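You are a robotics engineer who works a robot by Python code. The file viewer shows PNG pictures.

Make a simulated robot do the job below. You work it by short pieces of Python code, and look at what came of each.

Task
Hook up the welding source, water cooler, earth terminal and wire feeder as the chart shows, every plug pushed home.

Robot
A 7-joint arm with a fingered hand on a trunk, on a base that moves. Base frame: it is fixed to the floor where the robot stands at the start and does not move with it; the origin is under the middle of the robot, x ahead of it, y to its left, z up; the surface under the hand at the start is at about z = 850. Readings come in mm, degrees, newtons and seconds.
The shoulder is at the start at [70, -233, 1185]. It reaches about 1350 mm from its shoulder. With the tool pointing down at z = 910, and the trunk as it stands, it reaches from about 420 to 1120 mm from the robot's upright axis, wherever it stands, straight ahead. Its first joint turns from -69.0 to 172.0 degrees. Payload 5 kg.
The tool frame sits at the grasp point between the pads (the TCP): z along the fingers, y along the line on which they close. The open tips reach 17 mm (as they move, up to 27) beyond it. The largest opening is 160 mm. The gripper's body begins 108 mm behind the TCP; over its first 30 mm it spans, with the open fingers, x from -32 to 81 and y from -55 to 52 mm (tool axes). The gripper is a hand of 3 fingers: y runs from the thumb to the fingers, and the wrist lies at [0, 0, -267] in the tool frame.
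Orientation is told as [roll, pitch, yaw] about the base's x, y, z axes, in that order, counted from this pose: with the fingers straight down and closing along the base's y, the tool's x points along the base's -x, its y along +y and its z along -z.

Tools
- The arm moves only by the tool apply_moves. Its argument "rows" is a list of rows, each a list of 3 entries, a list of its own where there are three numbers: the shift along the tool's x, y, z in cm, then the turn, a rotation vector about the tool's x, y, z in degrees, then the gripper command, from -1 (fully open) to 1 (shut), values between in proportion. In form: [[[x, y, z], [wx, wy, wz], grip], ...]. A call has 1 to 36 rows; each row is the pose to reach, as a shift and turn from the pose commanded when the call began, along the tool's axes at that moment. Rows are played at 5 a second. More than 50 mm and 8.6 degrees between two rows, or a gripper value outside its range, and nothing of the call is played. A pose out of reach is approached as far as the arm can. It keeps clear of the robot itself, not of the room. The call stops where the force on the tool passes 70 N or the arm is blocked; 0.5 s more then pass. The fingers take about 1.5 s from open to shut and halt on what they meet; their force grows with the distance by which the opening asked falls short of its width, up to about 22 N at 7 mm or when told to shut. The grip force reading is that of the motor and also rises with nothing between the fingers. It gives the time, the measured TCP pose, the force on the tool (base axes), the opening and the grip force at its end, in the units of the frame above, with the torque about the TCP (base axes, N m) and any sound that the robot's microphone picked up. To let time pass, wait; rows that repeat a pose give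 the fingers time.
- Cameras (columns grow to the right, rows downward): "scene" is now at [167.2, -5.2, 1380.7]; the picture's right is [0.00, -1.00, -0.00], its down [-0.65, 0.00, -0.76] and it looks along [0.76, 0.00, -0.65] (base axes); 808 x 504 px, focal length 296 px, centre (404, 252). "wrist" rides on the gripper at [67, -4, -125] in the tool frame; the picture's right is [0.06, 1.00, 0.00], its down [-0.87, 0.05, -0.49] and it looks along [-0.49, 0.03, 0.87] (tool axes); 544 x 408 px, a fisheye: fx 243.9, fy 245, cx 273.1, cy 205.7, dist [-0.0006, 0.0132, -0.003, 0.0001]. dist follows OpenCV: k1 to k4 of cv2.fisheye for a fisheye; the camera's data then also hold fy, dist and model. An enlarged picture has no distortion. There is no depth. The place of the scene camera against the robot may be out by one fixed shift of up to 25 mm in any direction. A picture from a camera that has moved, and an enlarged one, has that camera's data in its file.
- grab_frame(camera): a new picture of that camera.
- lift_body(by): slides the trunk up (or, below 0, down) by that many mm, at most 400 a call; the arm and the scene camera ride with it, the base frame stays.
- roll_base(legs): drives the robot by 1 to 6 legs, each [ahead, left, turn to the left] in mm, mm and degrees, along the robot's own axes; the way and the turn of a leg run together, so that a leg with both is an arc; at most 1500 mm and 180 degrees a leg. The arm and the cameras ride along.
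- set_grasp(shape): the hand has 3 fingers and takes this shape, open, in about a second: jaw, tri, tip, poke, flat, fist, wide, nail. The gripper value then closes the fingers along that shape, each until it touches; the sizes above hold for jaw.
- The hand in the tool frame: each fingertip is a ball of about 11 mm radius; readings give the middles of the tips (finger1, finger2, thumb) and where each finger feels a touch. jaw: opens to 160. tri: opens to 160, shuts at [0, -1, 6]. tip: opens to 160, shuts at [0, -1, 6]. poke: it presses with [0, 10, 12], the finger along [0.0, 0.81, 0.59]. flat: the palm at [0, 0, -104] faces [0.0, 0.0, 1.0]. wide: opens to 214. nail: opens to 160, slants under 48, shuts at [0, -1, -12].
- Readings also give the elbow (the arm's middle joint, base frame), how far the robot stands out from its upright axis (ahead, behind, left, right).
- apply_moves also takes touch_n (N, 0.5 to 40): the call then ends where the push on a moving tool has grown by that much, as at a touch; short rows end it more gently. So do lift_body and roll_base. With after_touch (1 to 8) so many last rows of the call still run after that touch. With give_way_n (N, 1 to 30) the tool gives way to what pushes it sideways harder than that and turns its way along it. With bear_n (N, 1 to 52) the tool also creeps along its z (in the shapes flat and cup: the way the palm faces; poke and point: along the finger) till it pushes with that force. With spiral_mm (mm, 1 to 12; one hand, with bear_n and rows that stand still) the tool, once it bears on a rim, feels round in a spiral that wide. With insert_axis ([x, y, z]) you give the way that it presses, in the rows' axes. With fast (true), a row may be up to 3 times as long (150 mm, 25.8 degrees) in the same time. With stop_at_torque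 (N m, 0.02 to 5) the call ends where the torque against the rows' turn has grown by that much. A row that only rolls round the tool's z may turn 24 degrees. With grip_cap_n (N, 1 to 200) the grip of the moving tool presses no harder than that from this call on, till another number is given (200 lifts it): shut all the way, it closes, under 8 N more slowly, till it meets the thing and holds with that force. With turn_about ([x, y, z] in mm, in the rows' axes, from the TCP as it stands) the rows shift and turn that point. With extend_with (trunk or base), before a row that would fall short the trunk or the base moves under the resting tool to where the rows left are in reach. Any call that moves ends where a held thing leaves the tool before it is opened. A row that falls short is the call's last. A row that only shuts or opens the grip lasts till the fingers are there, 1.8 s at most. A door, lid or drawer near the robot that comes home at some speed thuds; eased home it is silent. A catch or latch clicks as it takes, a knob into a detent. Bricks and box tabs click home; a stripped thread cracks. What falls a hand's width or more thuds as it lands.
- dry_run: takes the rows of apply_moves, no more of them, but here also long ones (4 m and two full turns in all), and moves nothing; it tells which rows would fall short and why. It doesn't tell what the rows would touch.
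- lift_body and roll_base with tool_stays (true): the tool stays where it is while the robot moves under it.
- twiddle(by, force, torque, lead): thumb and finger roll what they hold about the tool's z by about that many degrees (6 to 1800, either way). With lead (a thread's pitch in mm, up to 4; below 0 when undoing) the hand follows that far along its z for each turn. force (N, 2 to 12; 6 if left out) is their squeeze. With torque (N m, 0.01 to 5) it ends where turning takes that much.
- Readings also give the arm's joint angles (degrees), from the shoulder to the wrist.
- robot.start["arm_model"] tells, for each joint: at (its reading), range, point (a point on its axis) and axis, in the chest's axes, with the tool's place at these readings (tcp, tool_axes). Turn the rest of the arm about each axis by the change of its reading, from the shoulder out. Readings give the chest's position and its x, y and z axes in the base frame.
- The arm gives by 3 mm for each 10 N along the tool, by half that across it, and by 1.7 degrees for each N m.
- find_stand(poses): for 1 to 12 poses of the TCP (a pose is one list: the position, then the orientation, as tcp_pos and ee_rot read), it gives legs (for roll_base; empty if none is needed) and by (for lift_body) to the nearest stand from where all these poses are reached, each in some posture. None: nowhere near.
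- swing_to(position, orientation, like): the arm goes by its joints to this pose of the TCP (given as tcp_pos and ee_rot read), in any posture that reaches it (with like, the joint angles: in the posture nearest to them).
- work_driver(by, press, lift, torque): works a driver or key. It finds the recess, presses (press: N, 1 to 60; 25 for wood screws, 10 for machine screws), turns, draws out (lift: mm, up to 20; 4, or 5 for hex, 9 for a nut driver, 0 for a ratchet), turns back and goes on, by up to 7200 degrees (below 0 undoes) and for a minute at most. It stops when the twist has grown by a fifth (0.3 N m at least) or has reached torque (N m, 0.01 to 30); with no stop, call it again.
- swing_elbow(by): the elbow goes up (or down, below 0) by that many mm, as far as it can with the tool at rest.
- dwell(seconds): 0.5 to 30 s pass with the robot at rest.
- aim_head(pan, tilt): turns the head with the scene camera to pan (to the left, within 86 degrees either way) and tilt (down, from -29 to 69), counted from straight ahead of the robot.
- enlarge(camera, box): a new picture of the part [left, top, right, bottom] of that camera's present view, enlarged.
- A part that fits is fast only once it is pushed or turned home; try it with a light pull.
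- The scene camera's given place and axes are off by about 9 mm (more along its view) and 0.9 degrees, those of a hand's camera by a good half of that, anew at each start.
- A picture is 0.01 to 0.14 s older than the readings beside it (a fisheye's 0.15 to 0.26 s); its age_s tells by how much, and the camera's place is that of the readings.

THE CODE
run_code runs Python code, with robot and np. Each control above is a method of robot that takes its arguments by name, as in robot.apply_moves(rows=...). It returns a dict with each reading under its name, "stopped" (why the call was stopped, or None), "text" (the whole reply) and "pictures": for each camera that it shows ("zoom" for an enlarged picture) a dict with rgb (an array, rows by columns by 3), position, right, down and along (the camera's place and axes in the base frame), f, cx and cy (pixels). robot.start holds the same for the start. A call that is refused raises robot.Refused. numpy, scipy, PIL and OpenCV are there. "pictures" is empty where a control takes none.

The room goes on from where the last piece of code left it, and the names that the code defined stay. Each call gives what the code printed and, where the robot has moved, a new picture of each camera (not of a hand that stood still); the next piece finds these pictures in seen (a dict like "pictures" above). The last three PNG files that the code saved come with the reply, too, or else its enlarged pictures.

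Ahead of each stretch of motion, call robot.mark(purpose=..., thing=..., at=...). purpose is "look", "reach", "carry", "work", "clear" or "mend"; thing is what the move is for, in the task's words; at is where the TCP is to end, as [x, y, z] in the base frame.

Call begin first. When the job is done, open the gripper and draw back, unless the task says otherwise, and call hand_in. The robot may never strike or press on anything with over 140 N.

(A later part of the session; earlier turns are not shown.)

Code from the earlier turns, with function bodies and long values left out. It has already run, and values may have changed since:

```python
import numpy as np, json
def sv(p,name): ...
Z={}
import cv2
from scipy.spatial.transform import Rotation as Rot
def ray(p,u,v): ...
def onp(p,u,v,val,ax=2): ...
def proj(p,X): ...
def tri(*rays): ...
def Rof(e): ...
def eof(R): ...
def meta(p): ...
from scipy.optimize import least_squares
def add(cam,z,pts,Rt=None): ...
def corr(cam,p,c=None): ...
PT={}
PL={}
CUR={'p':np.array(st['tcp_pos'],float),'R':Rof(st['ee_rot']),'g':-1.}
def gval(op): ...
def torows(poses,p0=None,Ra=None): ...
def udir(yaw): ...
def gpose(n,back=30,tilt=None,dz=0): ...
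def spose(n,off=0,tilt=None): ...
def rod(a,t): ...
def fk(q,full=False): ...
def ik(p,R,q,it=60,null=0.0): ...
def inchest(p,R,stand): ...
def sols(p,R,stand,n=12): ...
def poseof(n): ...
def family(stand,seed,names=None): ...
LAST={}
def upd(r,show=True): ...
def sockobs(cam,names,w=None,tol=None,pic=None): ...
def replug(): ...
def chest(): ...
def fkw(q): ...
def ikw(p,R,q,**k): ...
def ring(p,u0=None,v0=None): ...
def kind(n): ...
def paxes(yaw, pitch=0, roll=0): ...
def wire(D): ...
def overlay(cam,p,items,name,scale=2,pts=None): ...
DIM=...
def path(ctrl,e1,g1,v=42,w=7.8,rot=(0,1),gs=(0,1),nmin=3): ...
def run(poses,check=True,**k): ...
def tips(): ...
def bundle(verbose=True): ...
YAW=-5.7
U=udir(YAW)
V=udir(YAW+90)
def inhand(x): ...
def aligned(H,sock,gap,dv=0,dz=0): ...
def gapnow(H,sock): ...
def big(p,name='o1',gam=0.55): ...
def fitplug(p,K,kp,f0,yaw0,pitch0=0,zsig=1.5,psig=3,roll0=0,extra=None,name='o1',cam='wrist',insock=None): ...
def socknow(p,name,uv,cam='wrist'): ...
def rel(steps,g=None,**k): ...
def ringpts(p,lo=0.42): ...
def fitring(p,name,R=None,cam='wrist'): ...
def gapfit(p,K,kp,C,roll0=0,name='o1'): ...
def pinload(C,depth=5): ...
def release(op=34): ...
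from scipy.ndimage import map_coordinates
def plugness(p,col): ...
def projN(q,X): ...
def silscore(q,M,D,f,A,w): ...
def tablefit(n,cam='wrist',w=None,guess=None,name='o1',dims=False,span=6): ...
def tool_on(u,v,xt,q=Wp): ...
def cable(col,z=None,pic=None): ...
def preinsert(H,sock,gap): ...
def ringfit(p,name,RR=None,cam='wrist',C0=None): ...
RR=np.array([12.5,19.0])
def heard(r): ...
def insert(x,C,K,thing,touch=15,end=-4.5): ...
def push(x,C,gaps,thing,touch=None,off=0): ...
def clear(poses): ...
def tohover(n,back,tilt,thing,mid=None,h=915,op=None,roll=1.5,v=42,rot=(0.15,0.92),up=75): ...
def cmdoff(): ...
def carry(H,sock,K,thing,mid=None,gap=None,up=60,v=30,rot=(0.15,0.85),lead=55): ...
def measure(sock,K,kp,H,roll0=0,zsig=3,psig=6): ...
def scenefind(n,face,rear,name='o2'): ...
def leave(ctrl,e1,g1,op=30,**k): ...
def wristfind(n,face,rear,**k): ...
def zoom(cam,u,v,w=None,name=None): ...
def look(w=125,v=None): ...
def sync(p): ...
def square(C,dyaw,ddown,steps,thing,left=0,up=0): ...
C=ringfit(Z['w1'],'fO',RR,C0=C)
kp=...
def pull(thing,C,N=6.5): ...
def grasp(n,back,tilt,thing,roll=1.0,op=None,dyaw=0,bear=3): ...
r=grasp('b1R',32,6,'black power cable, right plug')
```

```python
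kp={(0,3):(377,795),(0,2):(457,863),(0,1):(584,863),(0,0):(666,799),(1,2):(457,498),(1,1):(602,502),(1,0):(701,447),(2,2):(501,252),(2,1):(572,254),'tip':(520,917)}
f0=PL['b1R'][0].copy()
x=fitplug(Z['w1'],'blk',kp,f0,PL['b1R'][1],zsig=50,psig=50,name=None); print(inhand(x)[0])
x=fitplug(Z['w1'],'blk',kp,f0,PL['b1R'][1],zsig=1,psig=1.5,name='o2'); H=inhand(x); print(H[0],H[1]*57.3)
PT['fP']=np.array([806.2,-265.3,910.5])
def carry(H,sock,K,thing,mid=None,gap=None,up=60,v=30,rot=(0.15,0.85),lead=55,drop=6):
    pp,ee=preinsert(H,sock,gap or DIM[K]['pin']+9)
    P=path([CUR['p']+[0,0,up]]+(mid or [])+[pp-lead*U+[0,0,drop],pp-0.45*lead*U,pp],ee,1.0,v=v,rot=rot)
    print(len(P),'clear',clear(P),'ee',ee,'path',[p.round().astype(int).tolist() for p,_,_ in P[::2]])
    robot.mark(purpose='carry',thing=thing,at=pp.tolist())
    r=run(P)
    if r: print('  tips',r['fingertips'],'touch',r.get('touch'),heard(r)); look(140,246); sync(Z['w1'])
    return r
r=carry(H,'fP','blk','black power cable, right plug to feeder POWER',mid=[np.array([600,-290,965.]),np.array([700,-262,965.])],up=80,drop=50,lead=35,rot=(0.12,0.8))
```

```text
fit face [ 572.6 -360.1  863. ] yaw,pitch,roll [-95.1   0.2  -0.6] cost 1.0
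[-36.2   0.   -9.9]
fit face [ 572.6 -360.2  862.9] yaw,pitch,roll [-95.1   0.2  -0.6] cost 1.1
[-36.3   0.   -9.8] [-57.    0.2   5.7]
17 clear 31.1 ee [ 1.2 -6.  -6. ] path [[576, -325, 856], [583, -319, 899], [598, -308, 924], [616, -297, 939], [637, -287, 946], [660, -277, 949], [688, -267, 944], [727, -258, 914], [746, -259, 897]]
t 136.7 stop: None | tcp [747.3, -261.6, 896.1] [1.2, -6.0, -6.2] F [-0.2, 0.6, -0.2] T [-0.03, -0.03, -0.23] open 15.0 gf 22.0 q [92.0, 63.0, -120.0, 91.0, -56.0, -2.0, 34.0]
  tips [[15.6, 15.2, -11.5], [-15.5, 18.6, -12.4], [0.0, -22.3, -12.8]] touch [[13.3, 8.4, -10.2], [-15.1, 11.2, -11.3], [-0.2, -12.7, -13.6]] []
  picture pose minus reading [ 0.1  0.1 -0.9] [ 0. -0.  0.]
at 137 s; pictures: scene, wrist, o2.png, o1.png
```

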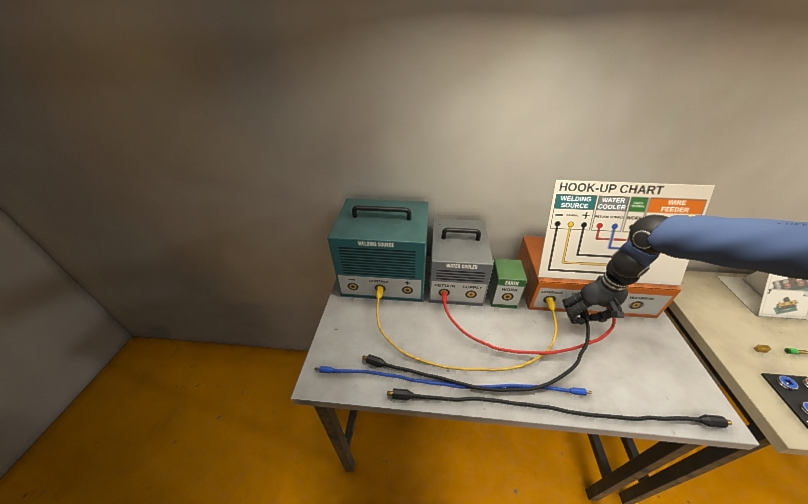

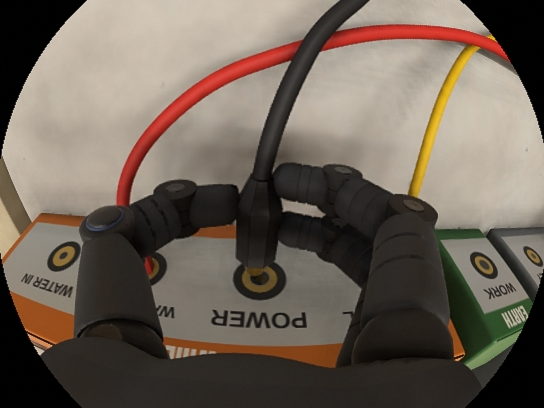

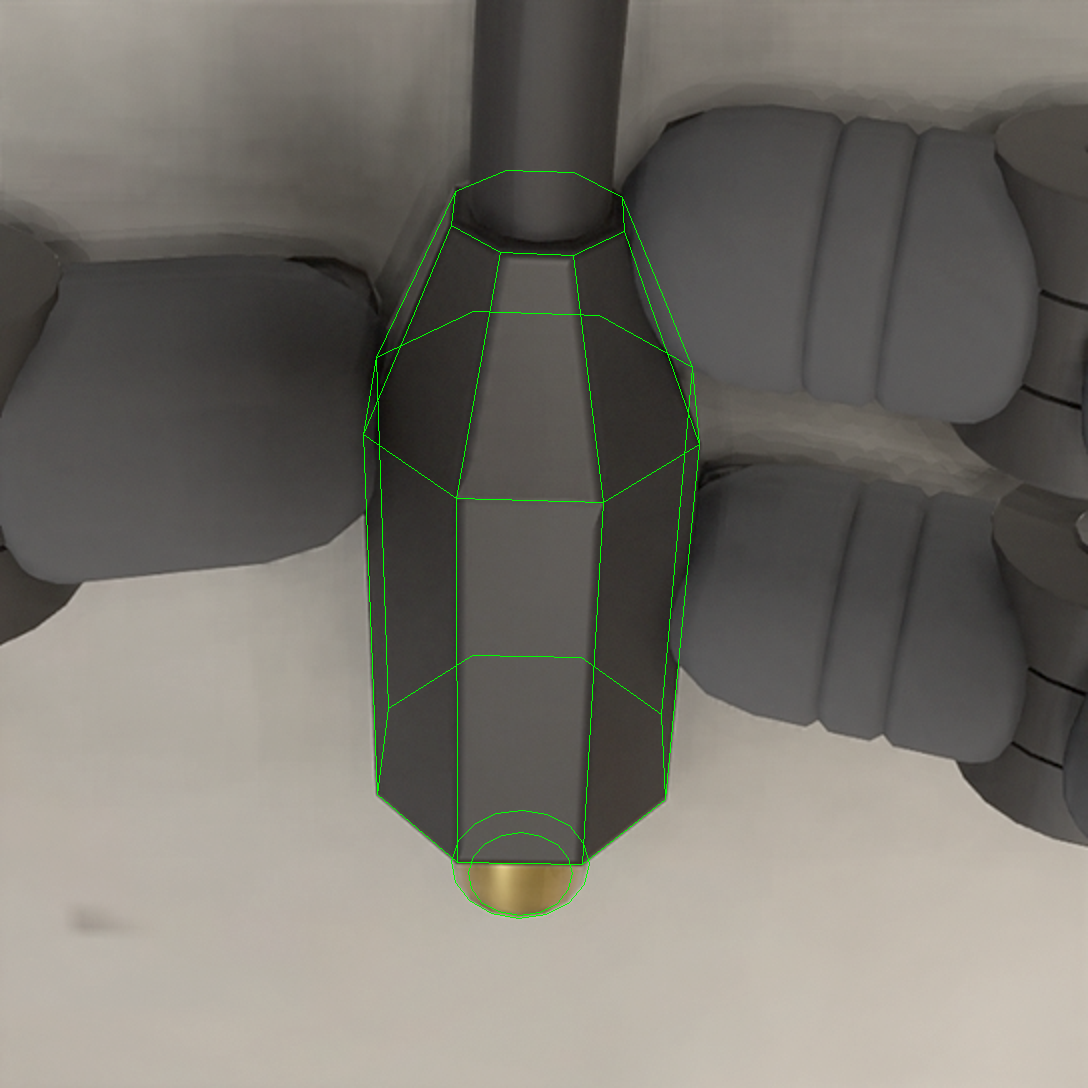

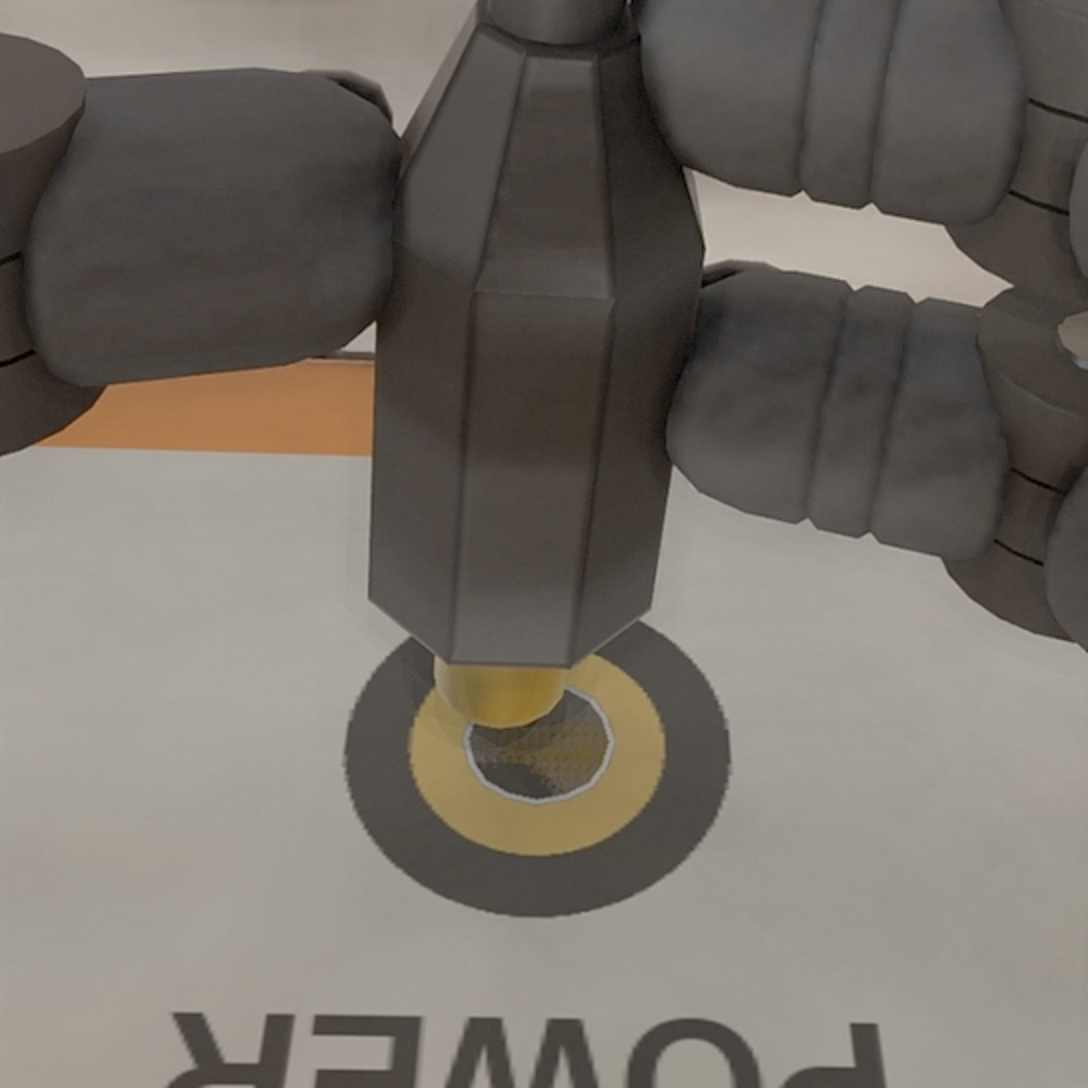

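```python
kp={(0,3):(369,597),(0,2):(448,663),(0,1):(570,668),(0,0):(651,607),(1,2):(474,291),(1,1):(614,298),(1,0):(706,248),(2,2):(526,51),(2,1):(594,55),'tip':(501,728)}
x,C=measure('fP','blk',kp,H)
M0=np.array(LAST['wrist_torque']); F0=np.array(LAST['ft_force'])
```

```text
fP ring [ 807.5 -266.3  910.1] radii [12.5, 19.0] n 71 71 vs map (ahead,left,up) [ 1.4 -0.9 -0.4]
fit face [ 781.6 -266.8  910.1] yaw,pitch,roll [-8.6  3.  -1.7] cost 0.6
in hand [-35.9  -1.3 -11.3] [-57.2  -2.5   2.9] was [-36.3   0.   -9.8] [-57.    0.2   5.7]
tip to socket: ahead 9.8 left 3.9 up -0.9
at 137 s; pictures: o1.png
```

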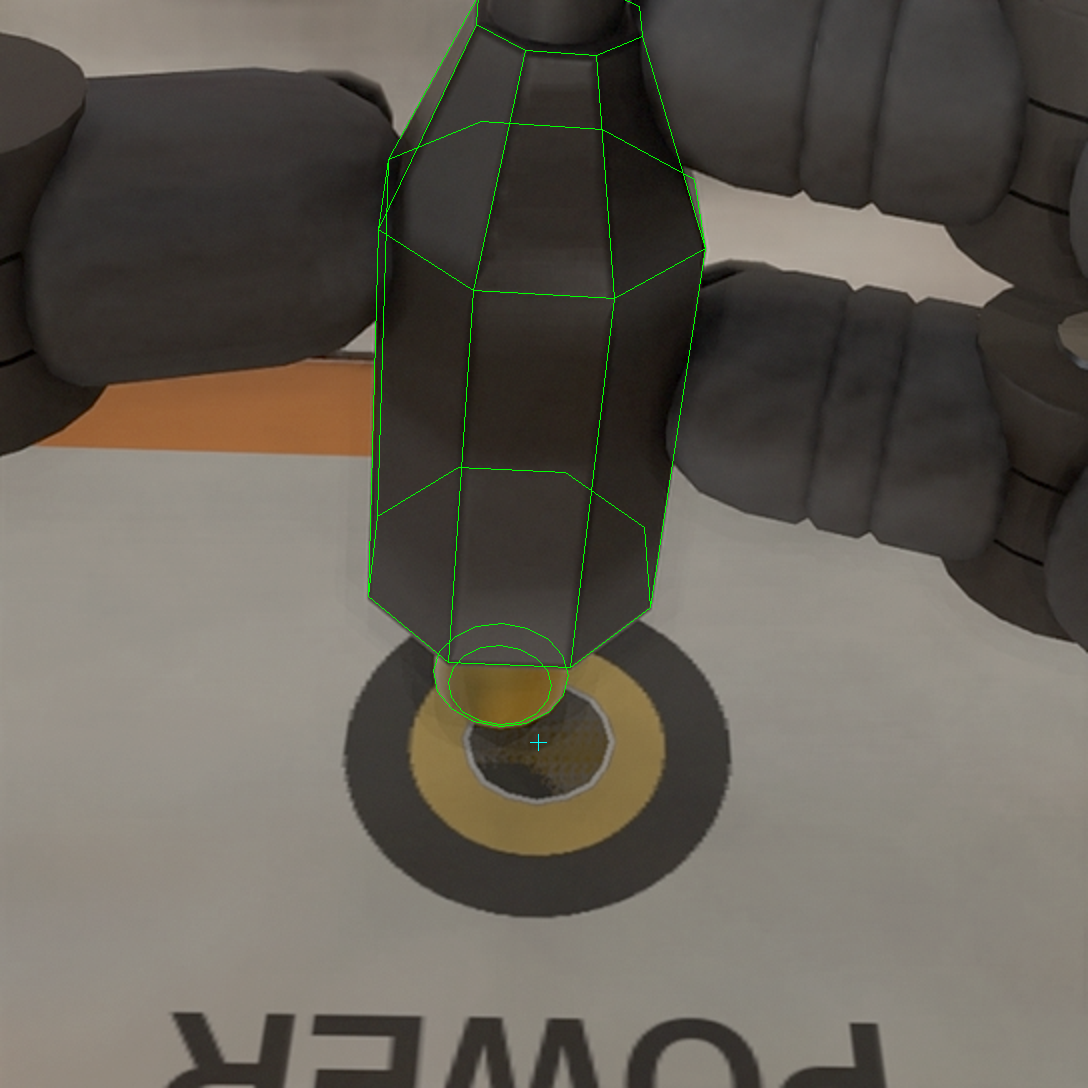

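```python
H=inhand(x)
def push(x,C,gaps,thing,touch=None):
    H=inhand(x); f,a=H; aw=CUR['R']@a; c=np.cross(aw,U); Rn=Rot.from_rotvec(c/max(np.linalg.norm(c),1e-9)*np.arcsin(np.linalg.norm(c))).as_matrix()@CUR['R']
    F=np.array(LAST.get('mean force') or LAST['ft_force']); ax=F@U if abs(F@U)>2.5 else 0
    P=[(C-g*U-Rn@f+0.36*ax*U,Rn,1.0) for g in gaps]
    robot.mark(purpose='work',thing=thing,at=(C-1*U-Rn@f).tolist())
    r=run(P,**({'touch_n':touch} if touch else {})); print('  ',heard(r),'mean',r.get('mean force'),'gap by hand %.1f'%((C-CUR['p']-CUR['R']@f)@U),'tips',r['fingertips'])
    pinload(C); look(140,242); sync(Z['w1']); return r
def pinload(C,depth=5):
    F=np.array(LAST.get('mean force') or LAST['ft_force'])-F0; r=(C+depth*U-CUR['p'])/1000
    M=np.array(LAST['wrist_torque'])-M0-np.cross(r,F)
    print('  axial %.1f left %.1f up %.1f | moment roll %.2f pitch(down+) %.2f yaw %.2f'%(F@U,F@V,F[2],M@U,M@V,M[2]))
r=push(x,C,[23,20.5,19],'black power cable, right plug into feeder POWER')
```

```text
t 137.6 stop: None | tcp [751.5, -261.4, 896.7] [1.1, -2.7, -3.1] F [0.2, 0.2, -1.5] T [0.01, 0.01, -0.18] open 15.0 gf 22.1 q [92.0, 61.0, -120.0, 87.0, -59.0, 1.0, 30.0]
   [] mean None gap by hand 20.8 tips [[15.6, 15.2, -11.5], [-15.5, 18.6, -12.4], [0.0, -22.3, -12.8]]
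  axial 0.4 left -0.4 up -1.3 | moment roll 0.03 pitch(down+) -0.04 yaw 0.07
  picture pose minus reading [-0.6 -0.2 -0.2] [-0.1 -0.  -0. ]
at 138 s; pictures: scene, wrist, o1.png
```

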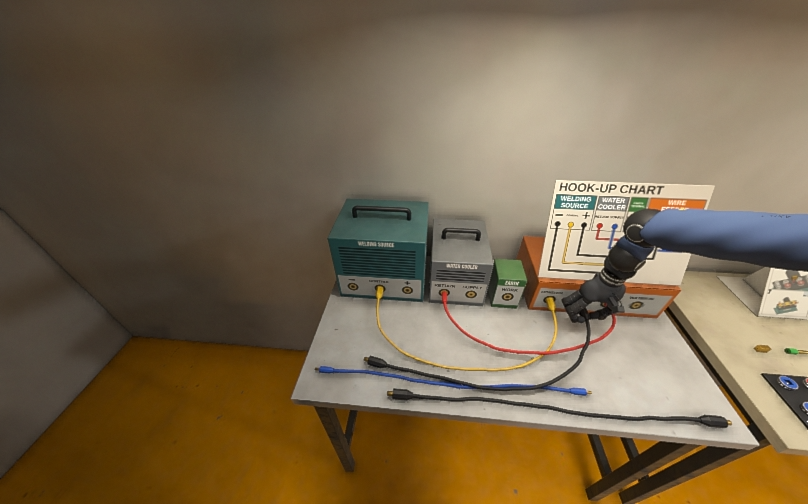

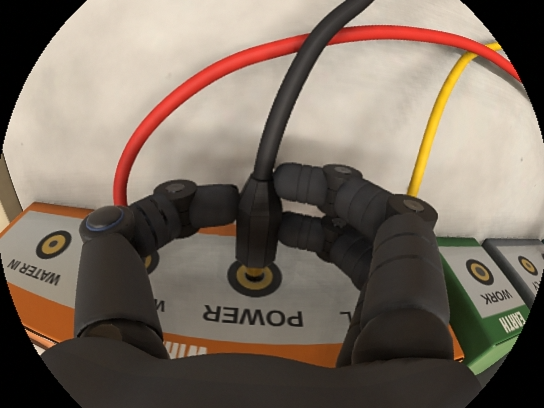

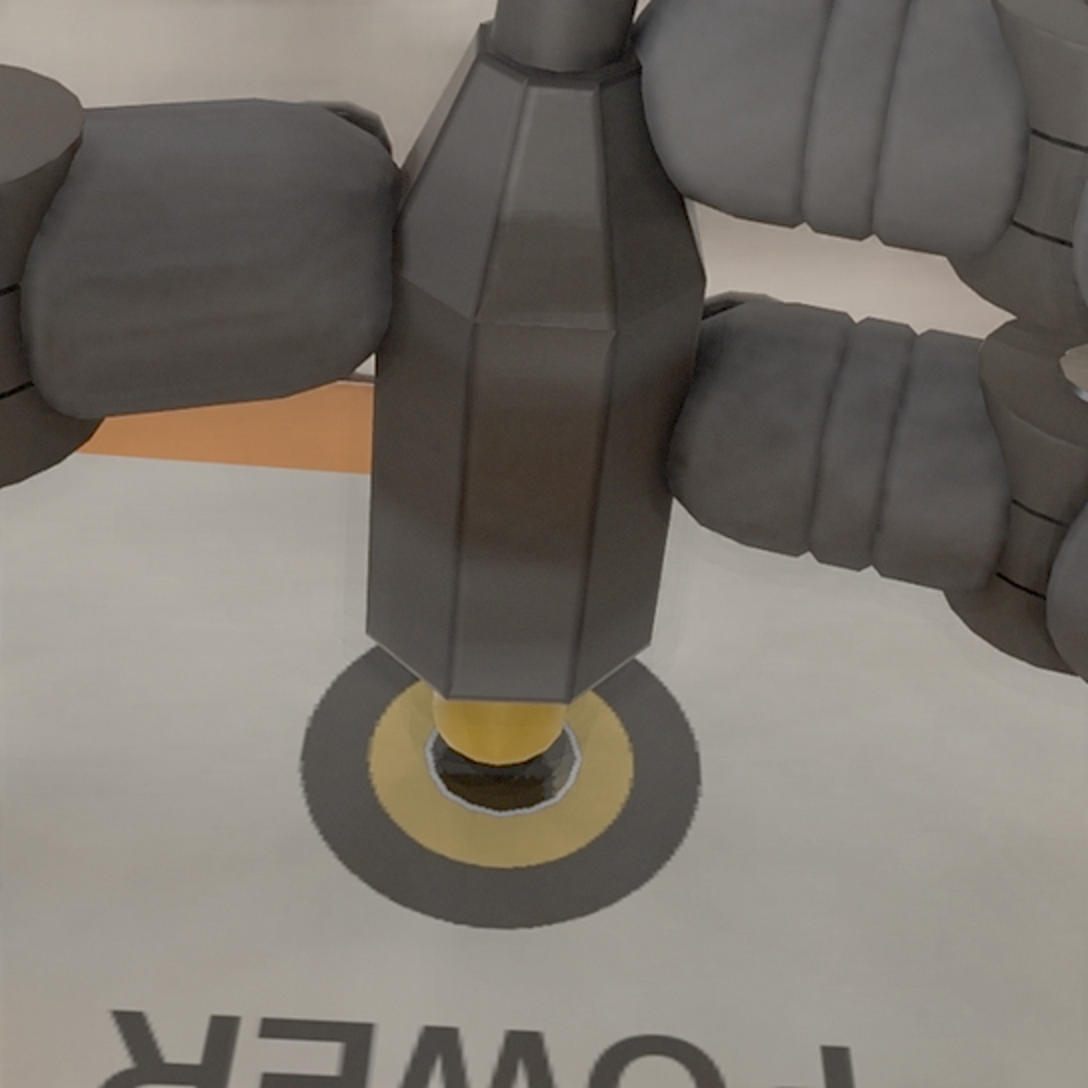

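```python
kp={(0,3):(366,632),(0,2):(447,698),(0,1):(571,703),(0,0):(651,643),(1,2):(474,322),(1,1):(616,331),(1,0):(707,281),(2,2):(528,79),(2,1):(597,83),'tip':(499,766)}
x,C=measure('fP','blk',kp,H)
M0=np.array(LAST['wrist_torque'])*0.5+0.5*M0; F0=np.array([0,0.3,-0.8]); print(cmdoff())
```

```text
fP ring [ 806.2 -266.4  910.4] radii [12.5, 19.0] n 68 68 vs map (ahead,left,up) [ 0.1 -1.1 -0.1]
fit face [ 785.9 -265.1  909.9] yaw,pitch,roll [-5.8 -0.  -2.1] cost 0.2
in hand [-35.8  -1.4 -11.7] [-57.2  -2.7   2.7] was [-35.9  -1.3 -11.3] [-57.2  -2.5   2.9]
tip to socket: ahead 4.3 left 0.7 up 0.6
[ 2.5  1.9 -0.1]
at 138 s; pictures: scene, wrist, o1.png
```

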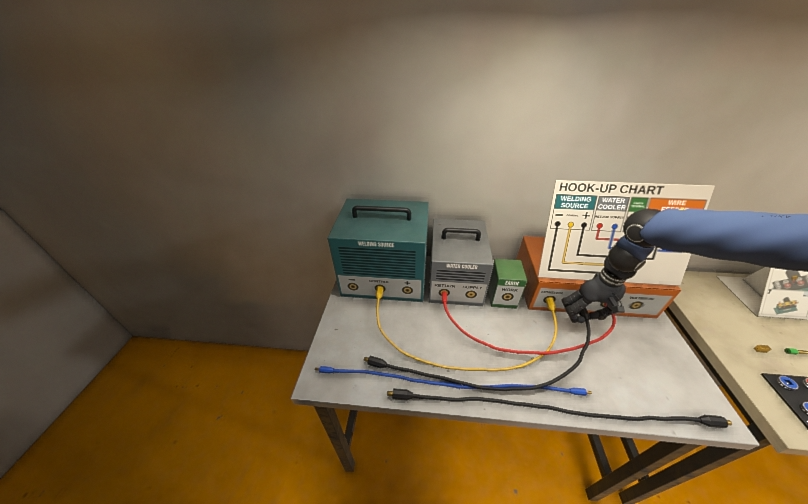

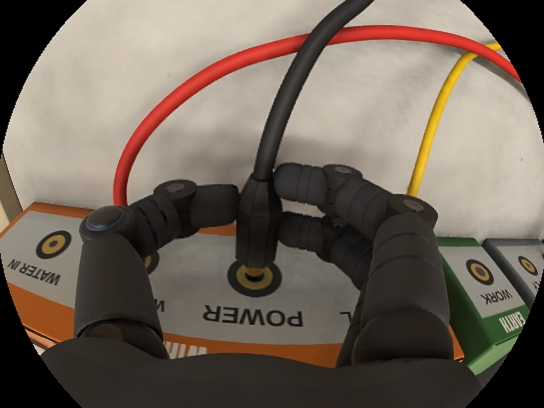

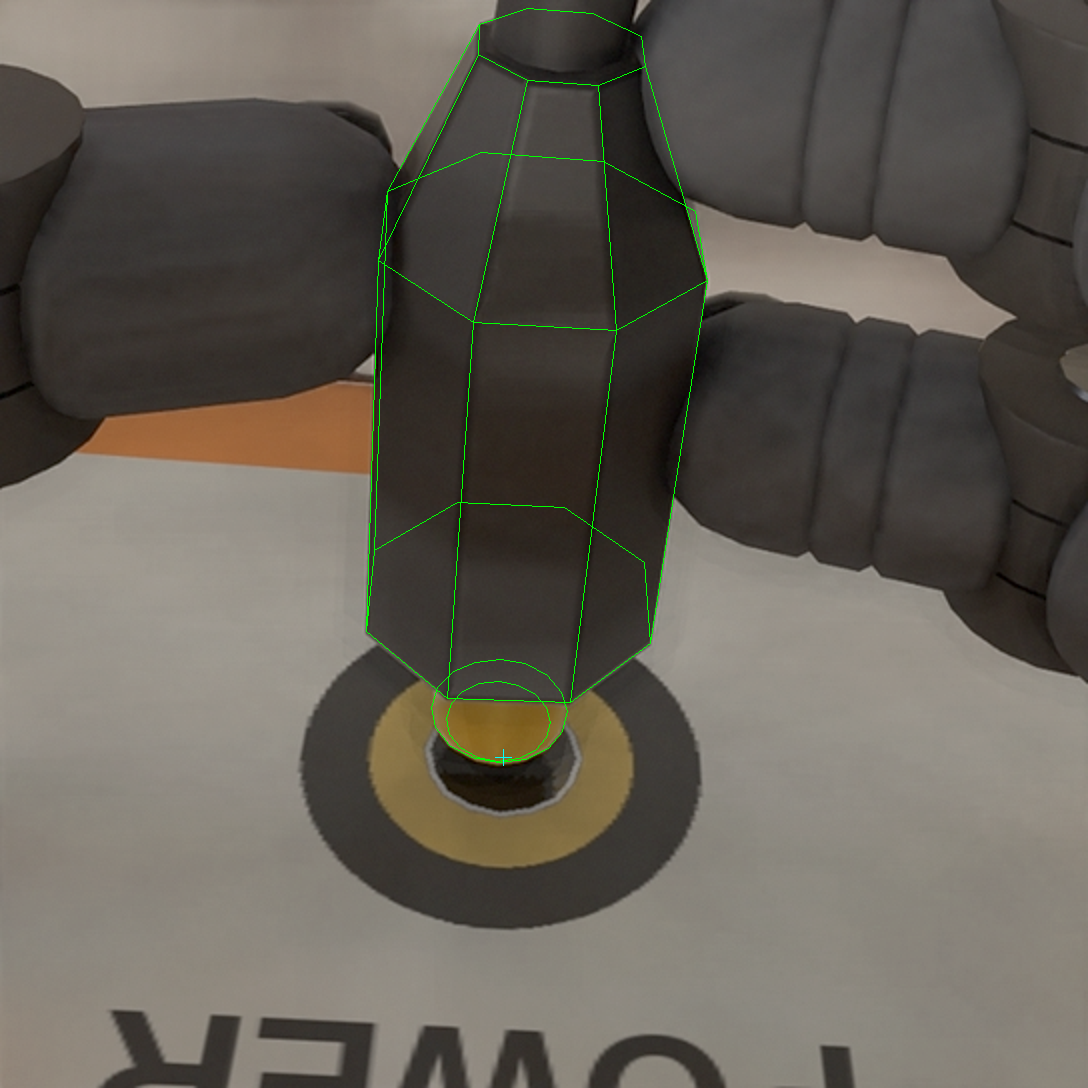

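```python
x[:3]+=0.4*V+1.2*U
r=push(x,C,[17,14.5,12,9.5,7,4.5,2,-0.5,-3,-5.5,-6,-6,-6],'black power cable, right plug into feeder POWER',touch=27)
```

```text
t 140.6 stop: None | tcp [771.7, -261.4, 896.6] [1.2, -2.8, -2.8] F [-20.5, 3.2, 1.0] T [-0.06, -0.33, -0.18] open 15.0 gf 21.9 q [91.0, 59.0, -119.0, 84.0, -59.0, 3.0, 29.0]
   ['heard: snap'] mean [-23.24, 3.77, 0.23] gap by hand -1.6 tips [[14.7, 15.8, -10.0], [-15.5, 18.6, -12.4], [0.0, -22.3, -12.8]]
  axial -23.5 left 1.1 up 1.0 | moment roll -0.00 pitch(down+) 0.04 yaw 0.02
  picture pose minus reading [ 0.2 -0.3 -1.5] [-0.2  0.1  0. ]
at 141 s; pictures: scene, wrist, o1.png
```

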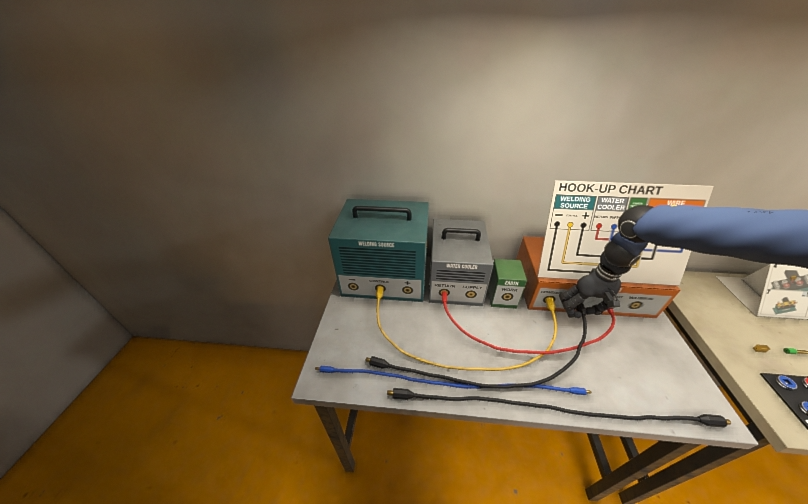

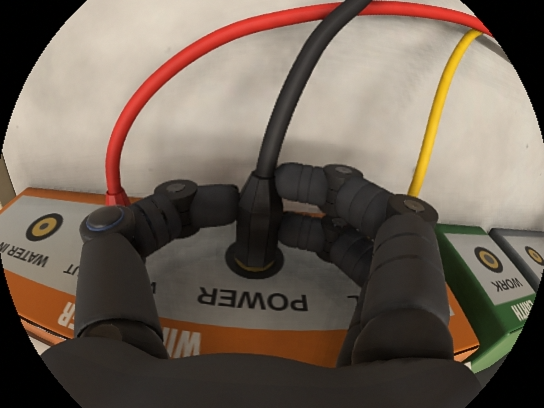

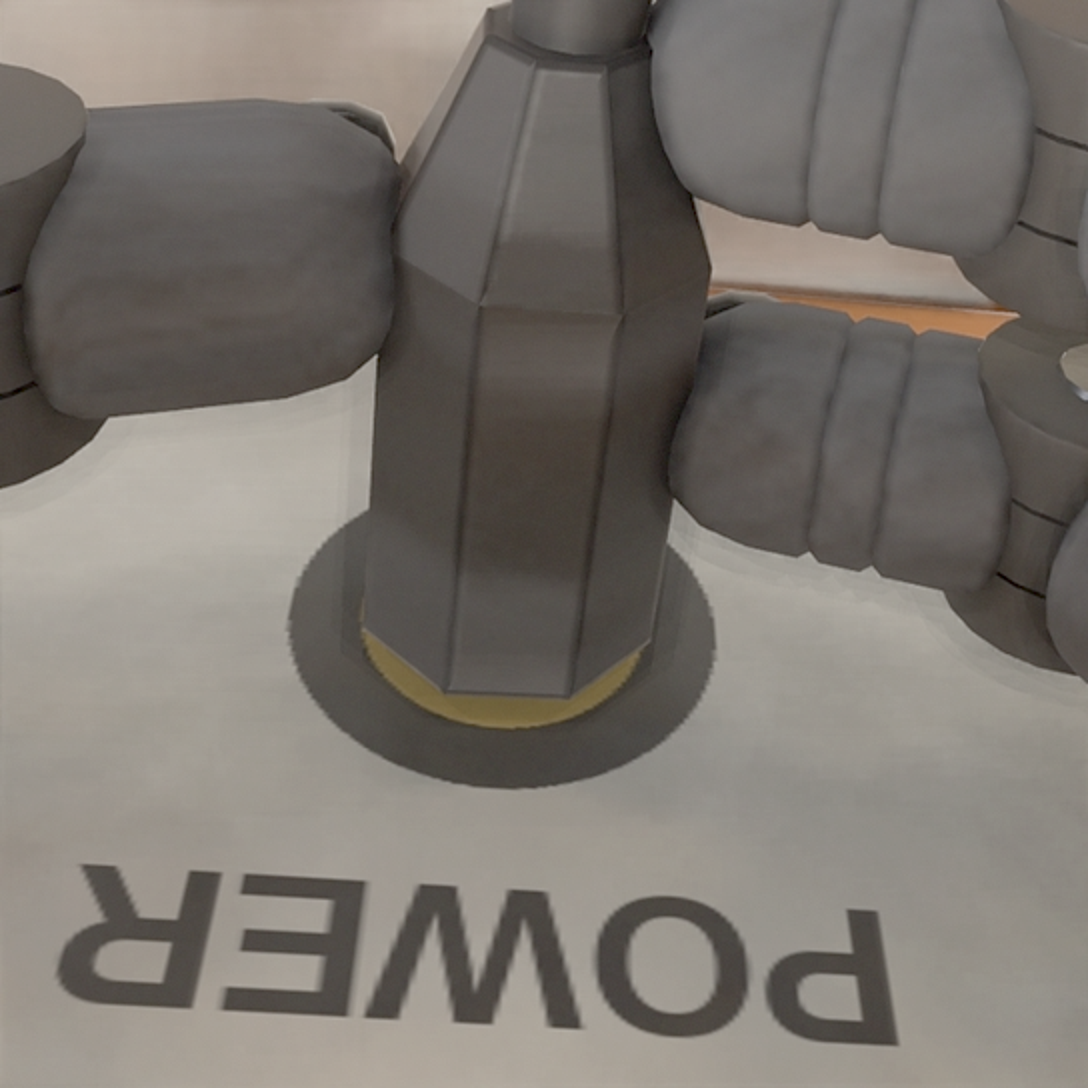

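```python
C=ringfit(Z['w1'],'fP',RR,C0=C)
kp={(0,3):(362,628),(0,2):(445,692),(0,1):(570,698),(0,0):(651,641),(1,2):(481,306),(1,1):(624,315),(1,0):(712,268),(2,2):(535,62),(2,1):(606,67)}
xg=gapfit(Z['w1'],'blk',kp,C,-2,name='o2')
x=fitplug(Z['w1'],'blk',kp,C,YAW,zsig=50,psig=50,name=None); d=C-x[:3]; print(d@U,d@V,d[2],inhand(x)[0])
zoom('scene',582,305,134,'s1')
```

```text
fP ring [ 808.8 -265.5  909.7] radii [12.5, 19.0] n 40 68 vs map (ahead,left,up) [ 2.6  0.1 -0.8]
gap 3.2 yaw -6.2 pitch 1.2 roll -2.8 cost 0.6
fit face [ 805.9 -265.2  909.3] yaw,pitch,roll [-6.2  1.4 -2.8] cost 0.5
2.8780602834503113 -0.004057603077124648 0.336769009696809 [-34.7  -1.6 -12.6]
at 141 s; pictures: o2.png, s1.png
```

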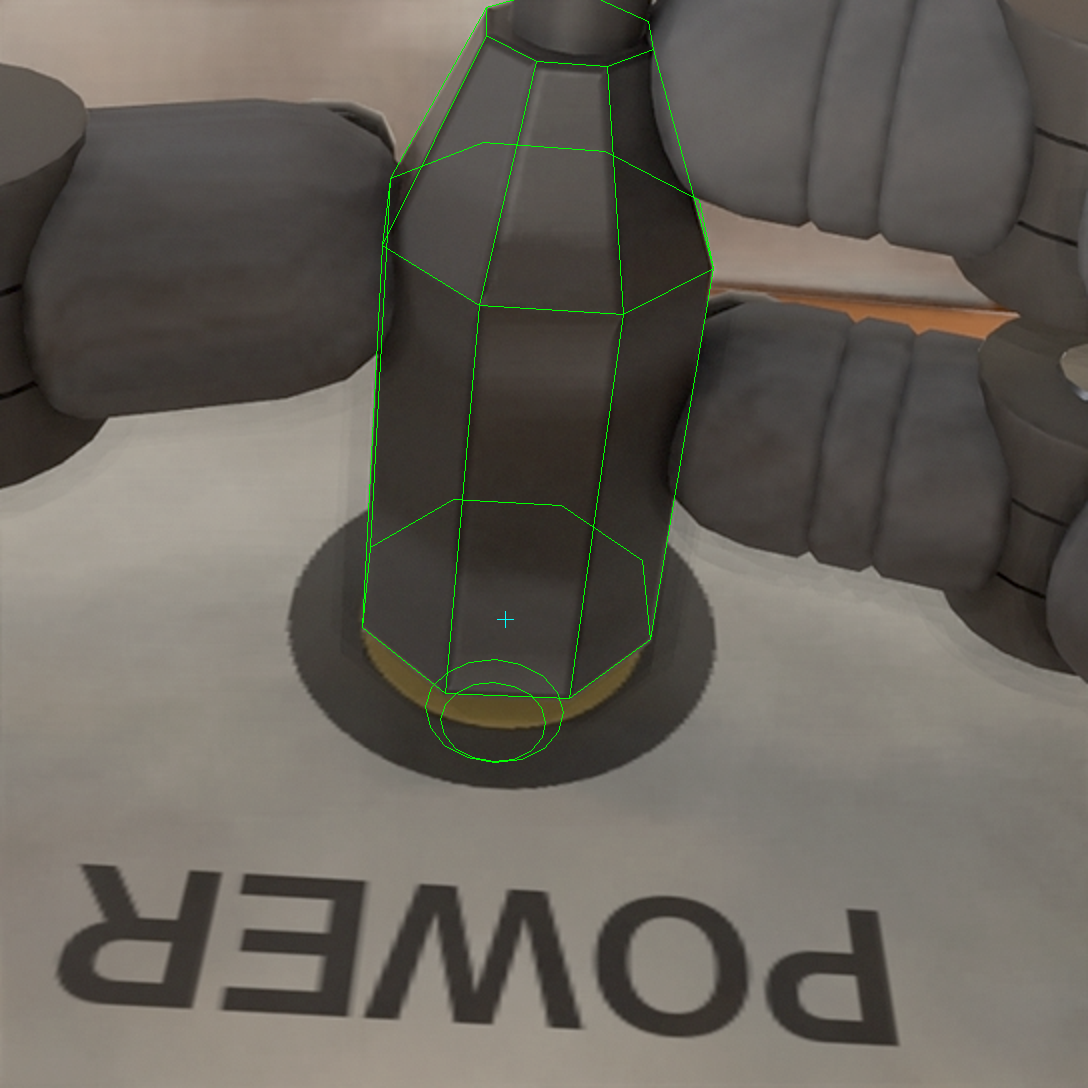

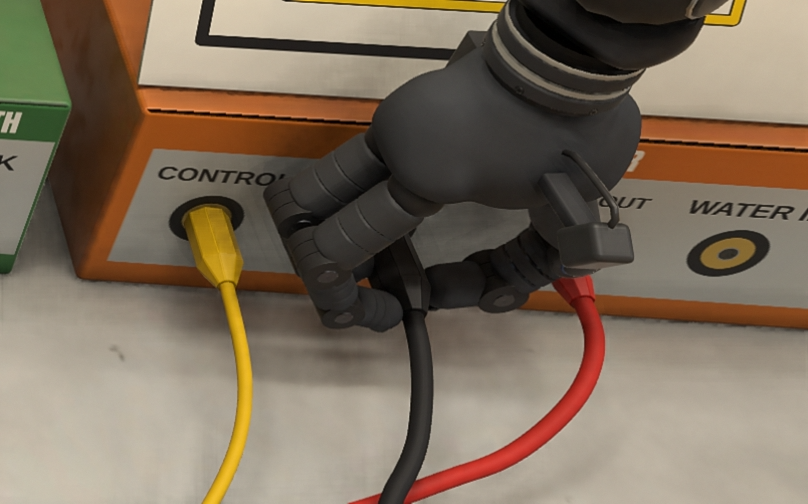

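```python
r=square(C,0.6,1.6,[-2,-2,0,2,3,3,3],'black power cable, right plug into feeder POWER')
look(140,242); sync(Z['w1'])
```

```text
t 142.1 stop: None | tcp [772.2, -261.3, 896.5] [1.1, -1.5, -2.2] F [-23.8, 4.9, 2.2] T [-0.07, -0.32, -0.14] open 15.0 gf 22.1 q [91.0, 58.0, -120.0, 83.0, -60.0, 4.0, 28.0]
   [] [[14.7, 15.8, -10.0], [-15.5, 18.6, -12.4], [0.0, -22.3, -12.8]] [[13.8, 8.8, -11.8], [-15.3, 10.5, -12.7], [0.4, -12.8, -12.5]]
  axial -23.1 left 2.1 up 2.4 | moment roll -0.00 pitch(down+) 0.09 yaw -0.01
  picture pose minus reading [-1.2 -0.1  0.1] [-0.1  0.2  0.1]
at 142 s; pictures: scene, wrist, o1.png
```

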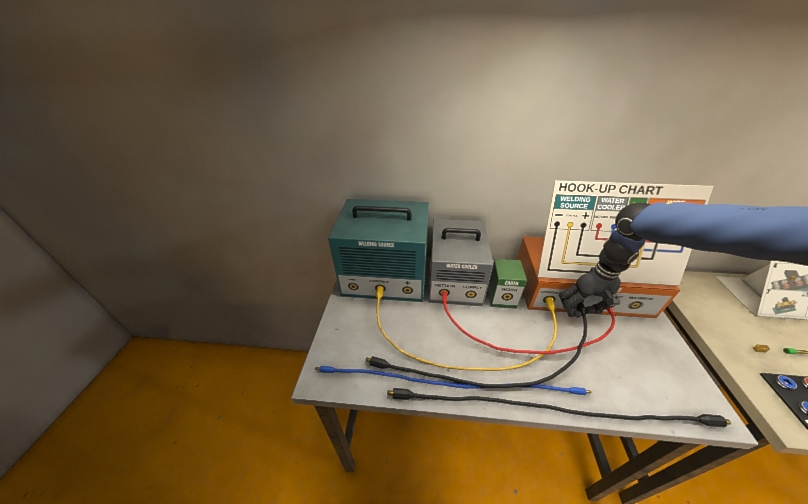

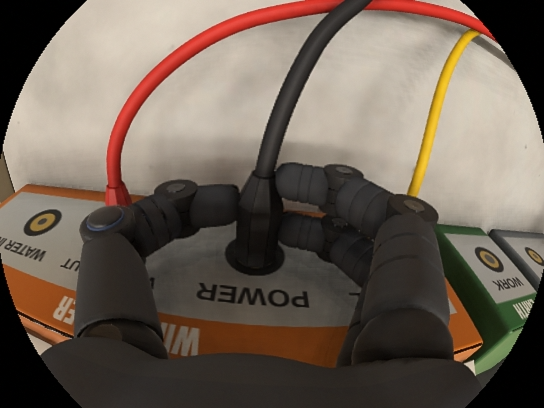

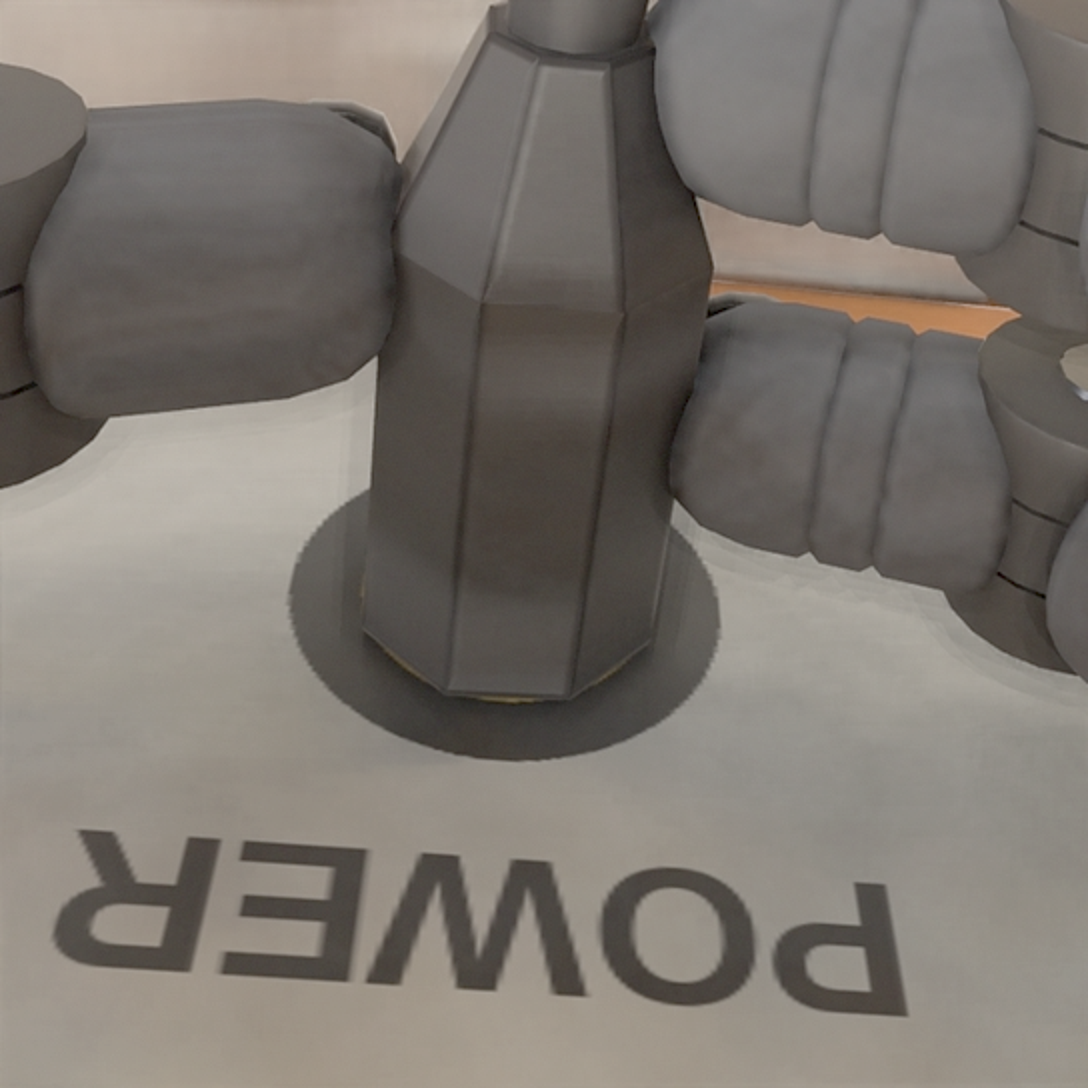

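```python
def ringfit(p,name,RR=None,cam='wrist',C0=None,span=7):
    q=corr(cam,p); L=cv2.GaussianBlur(np.log(np.asarray(p['rgb']).astype(np.float32).sum(2)+20),(0,0),0.8); o=q['position']
    ang=np.radians(np.arange(0,360,3)); dirs=np.cos(ang)[:,None]*V+np.sin(ang)[:,None]*np.array([0,0,1.])
    def samp(C,rs):
        X=(C+dirs[:,None,:]*np.array(rs)[None,:,None]).reshape(-1,3); return map_coordinates(L,projN(q,X).T[::-1],order=1,mode='nearest').reshape(len(ang),-1)
    C0=PT[name] if C0 is None else C0
    def scr(C):
        s=samp(C,[11.3,13.8,17.8,20.2]); return ((s[:,0]-s[:,1]).clip(-.1,.4)*0.5+(s[:,3]-s[:,2]).clip(-.1,.4)).mean()
    C=max((C0+a*V+[0,0,b] for a in np.arange(-span,span+.1,1) for b in np.arange(-span,span+.1,1)),key=scr)
    for it in range(2):
        E=[]
        for k,(r0,sg) in enumerate([(12.5,-1),(19.0,1)]):
            rs=r0+np.arange(-1.6,1.61,0.05); s=samp(C,rs); g=sg*(s[:,6:]-s[:,:-6]); i=g.argmax(1); ok=(g.max(1)>0.2)&(i>0)&(i<g.shape[1]-1)
            X=C+dirs*rs[i+3][:,None]; d=X-o; E.append((d/np.linalg.norm(d,axis=1)[:,None])[ok])
        def res(x):
            out=[]
            for k in (0,1):
                X=o+E[k]*(((x-o)@U)/(E[k]@U))[:,None]; out+=list((np.linalg.norm(X-x,axis=1)-RR[k])/0.08)
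            return np.array(out)
        C=least_squares(res,C,loss='cauchy').x
    print(name,'ring',C,'n',len(E[0]),len(E[1]),'vs map (ahead,left,up)',np.array([(C-PT[name])@U,(C-PT[name])@V,(C-PT[name])[2]]))
    return C
C=ringfit(Z['w1'],'fP',RR,C0=C)
kp={(0,3):(363,631),(0,2):(445,693),(0,1):(570,699),(0,0):(651,644),(1,2):(481,302),(1,1):(625,313),(1,0):(714,266),(2,2):(538,60),(2,1):(608,65)}
xg=gapfit(Z['w1'],'blk',kp,C,-2,name=None)
r=pull('black power cable, right plug',C)
look(140,242)
scenefind('b1L',(366,361),(386,365.5),name='o2')
zoom('scene',440,375,270,'s1')
```

```text
fP ring [ 805.4 -264.4  910.3] n 47 89 vs map (ahead,left,up) [-0.9  0.8 -0.2]
gap 0.0 yaw -5.6 pitch 0.7 roll -2.6 cost 0.8
t 143.2 stop: None | tcp [771.8, -261.9, 897.4] [1.2, -1.4, -2.3] F [4.1, -2.3, -3.0] T [0.03, 0.01, -0.11] open 14.9 gf 21.7 q [92.0, 59.0, -119.0, 84.0, -60.0, 4.0, 28.0]
  tips [[14.7, 15.1, -11.0], [-15.5, 18.6, -12.4], [0.0, -22.3, -12.8]] touch [[13.3, 8.2, -10.8], [-15.3, 10.2, -11.8], [-0.9, -13.0, -12.7]] mean [2.58, -2.15, -1.99] []
  axial 2.8 left -2.2 up -1.2 | moment roll 0.01 pitch(down+) -0.06 yaw 0.18
b1L scene face [620.5 414.8 862.7] yaw 93.8 moved [-8.6  0.3  0. ] score 0.20
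room to the fronts 247.44914008862617
at 143 s; pictures: scene, wrist, o1.png, o2.png, s1.png
```

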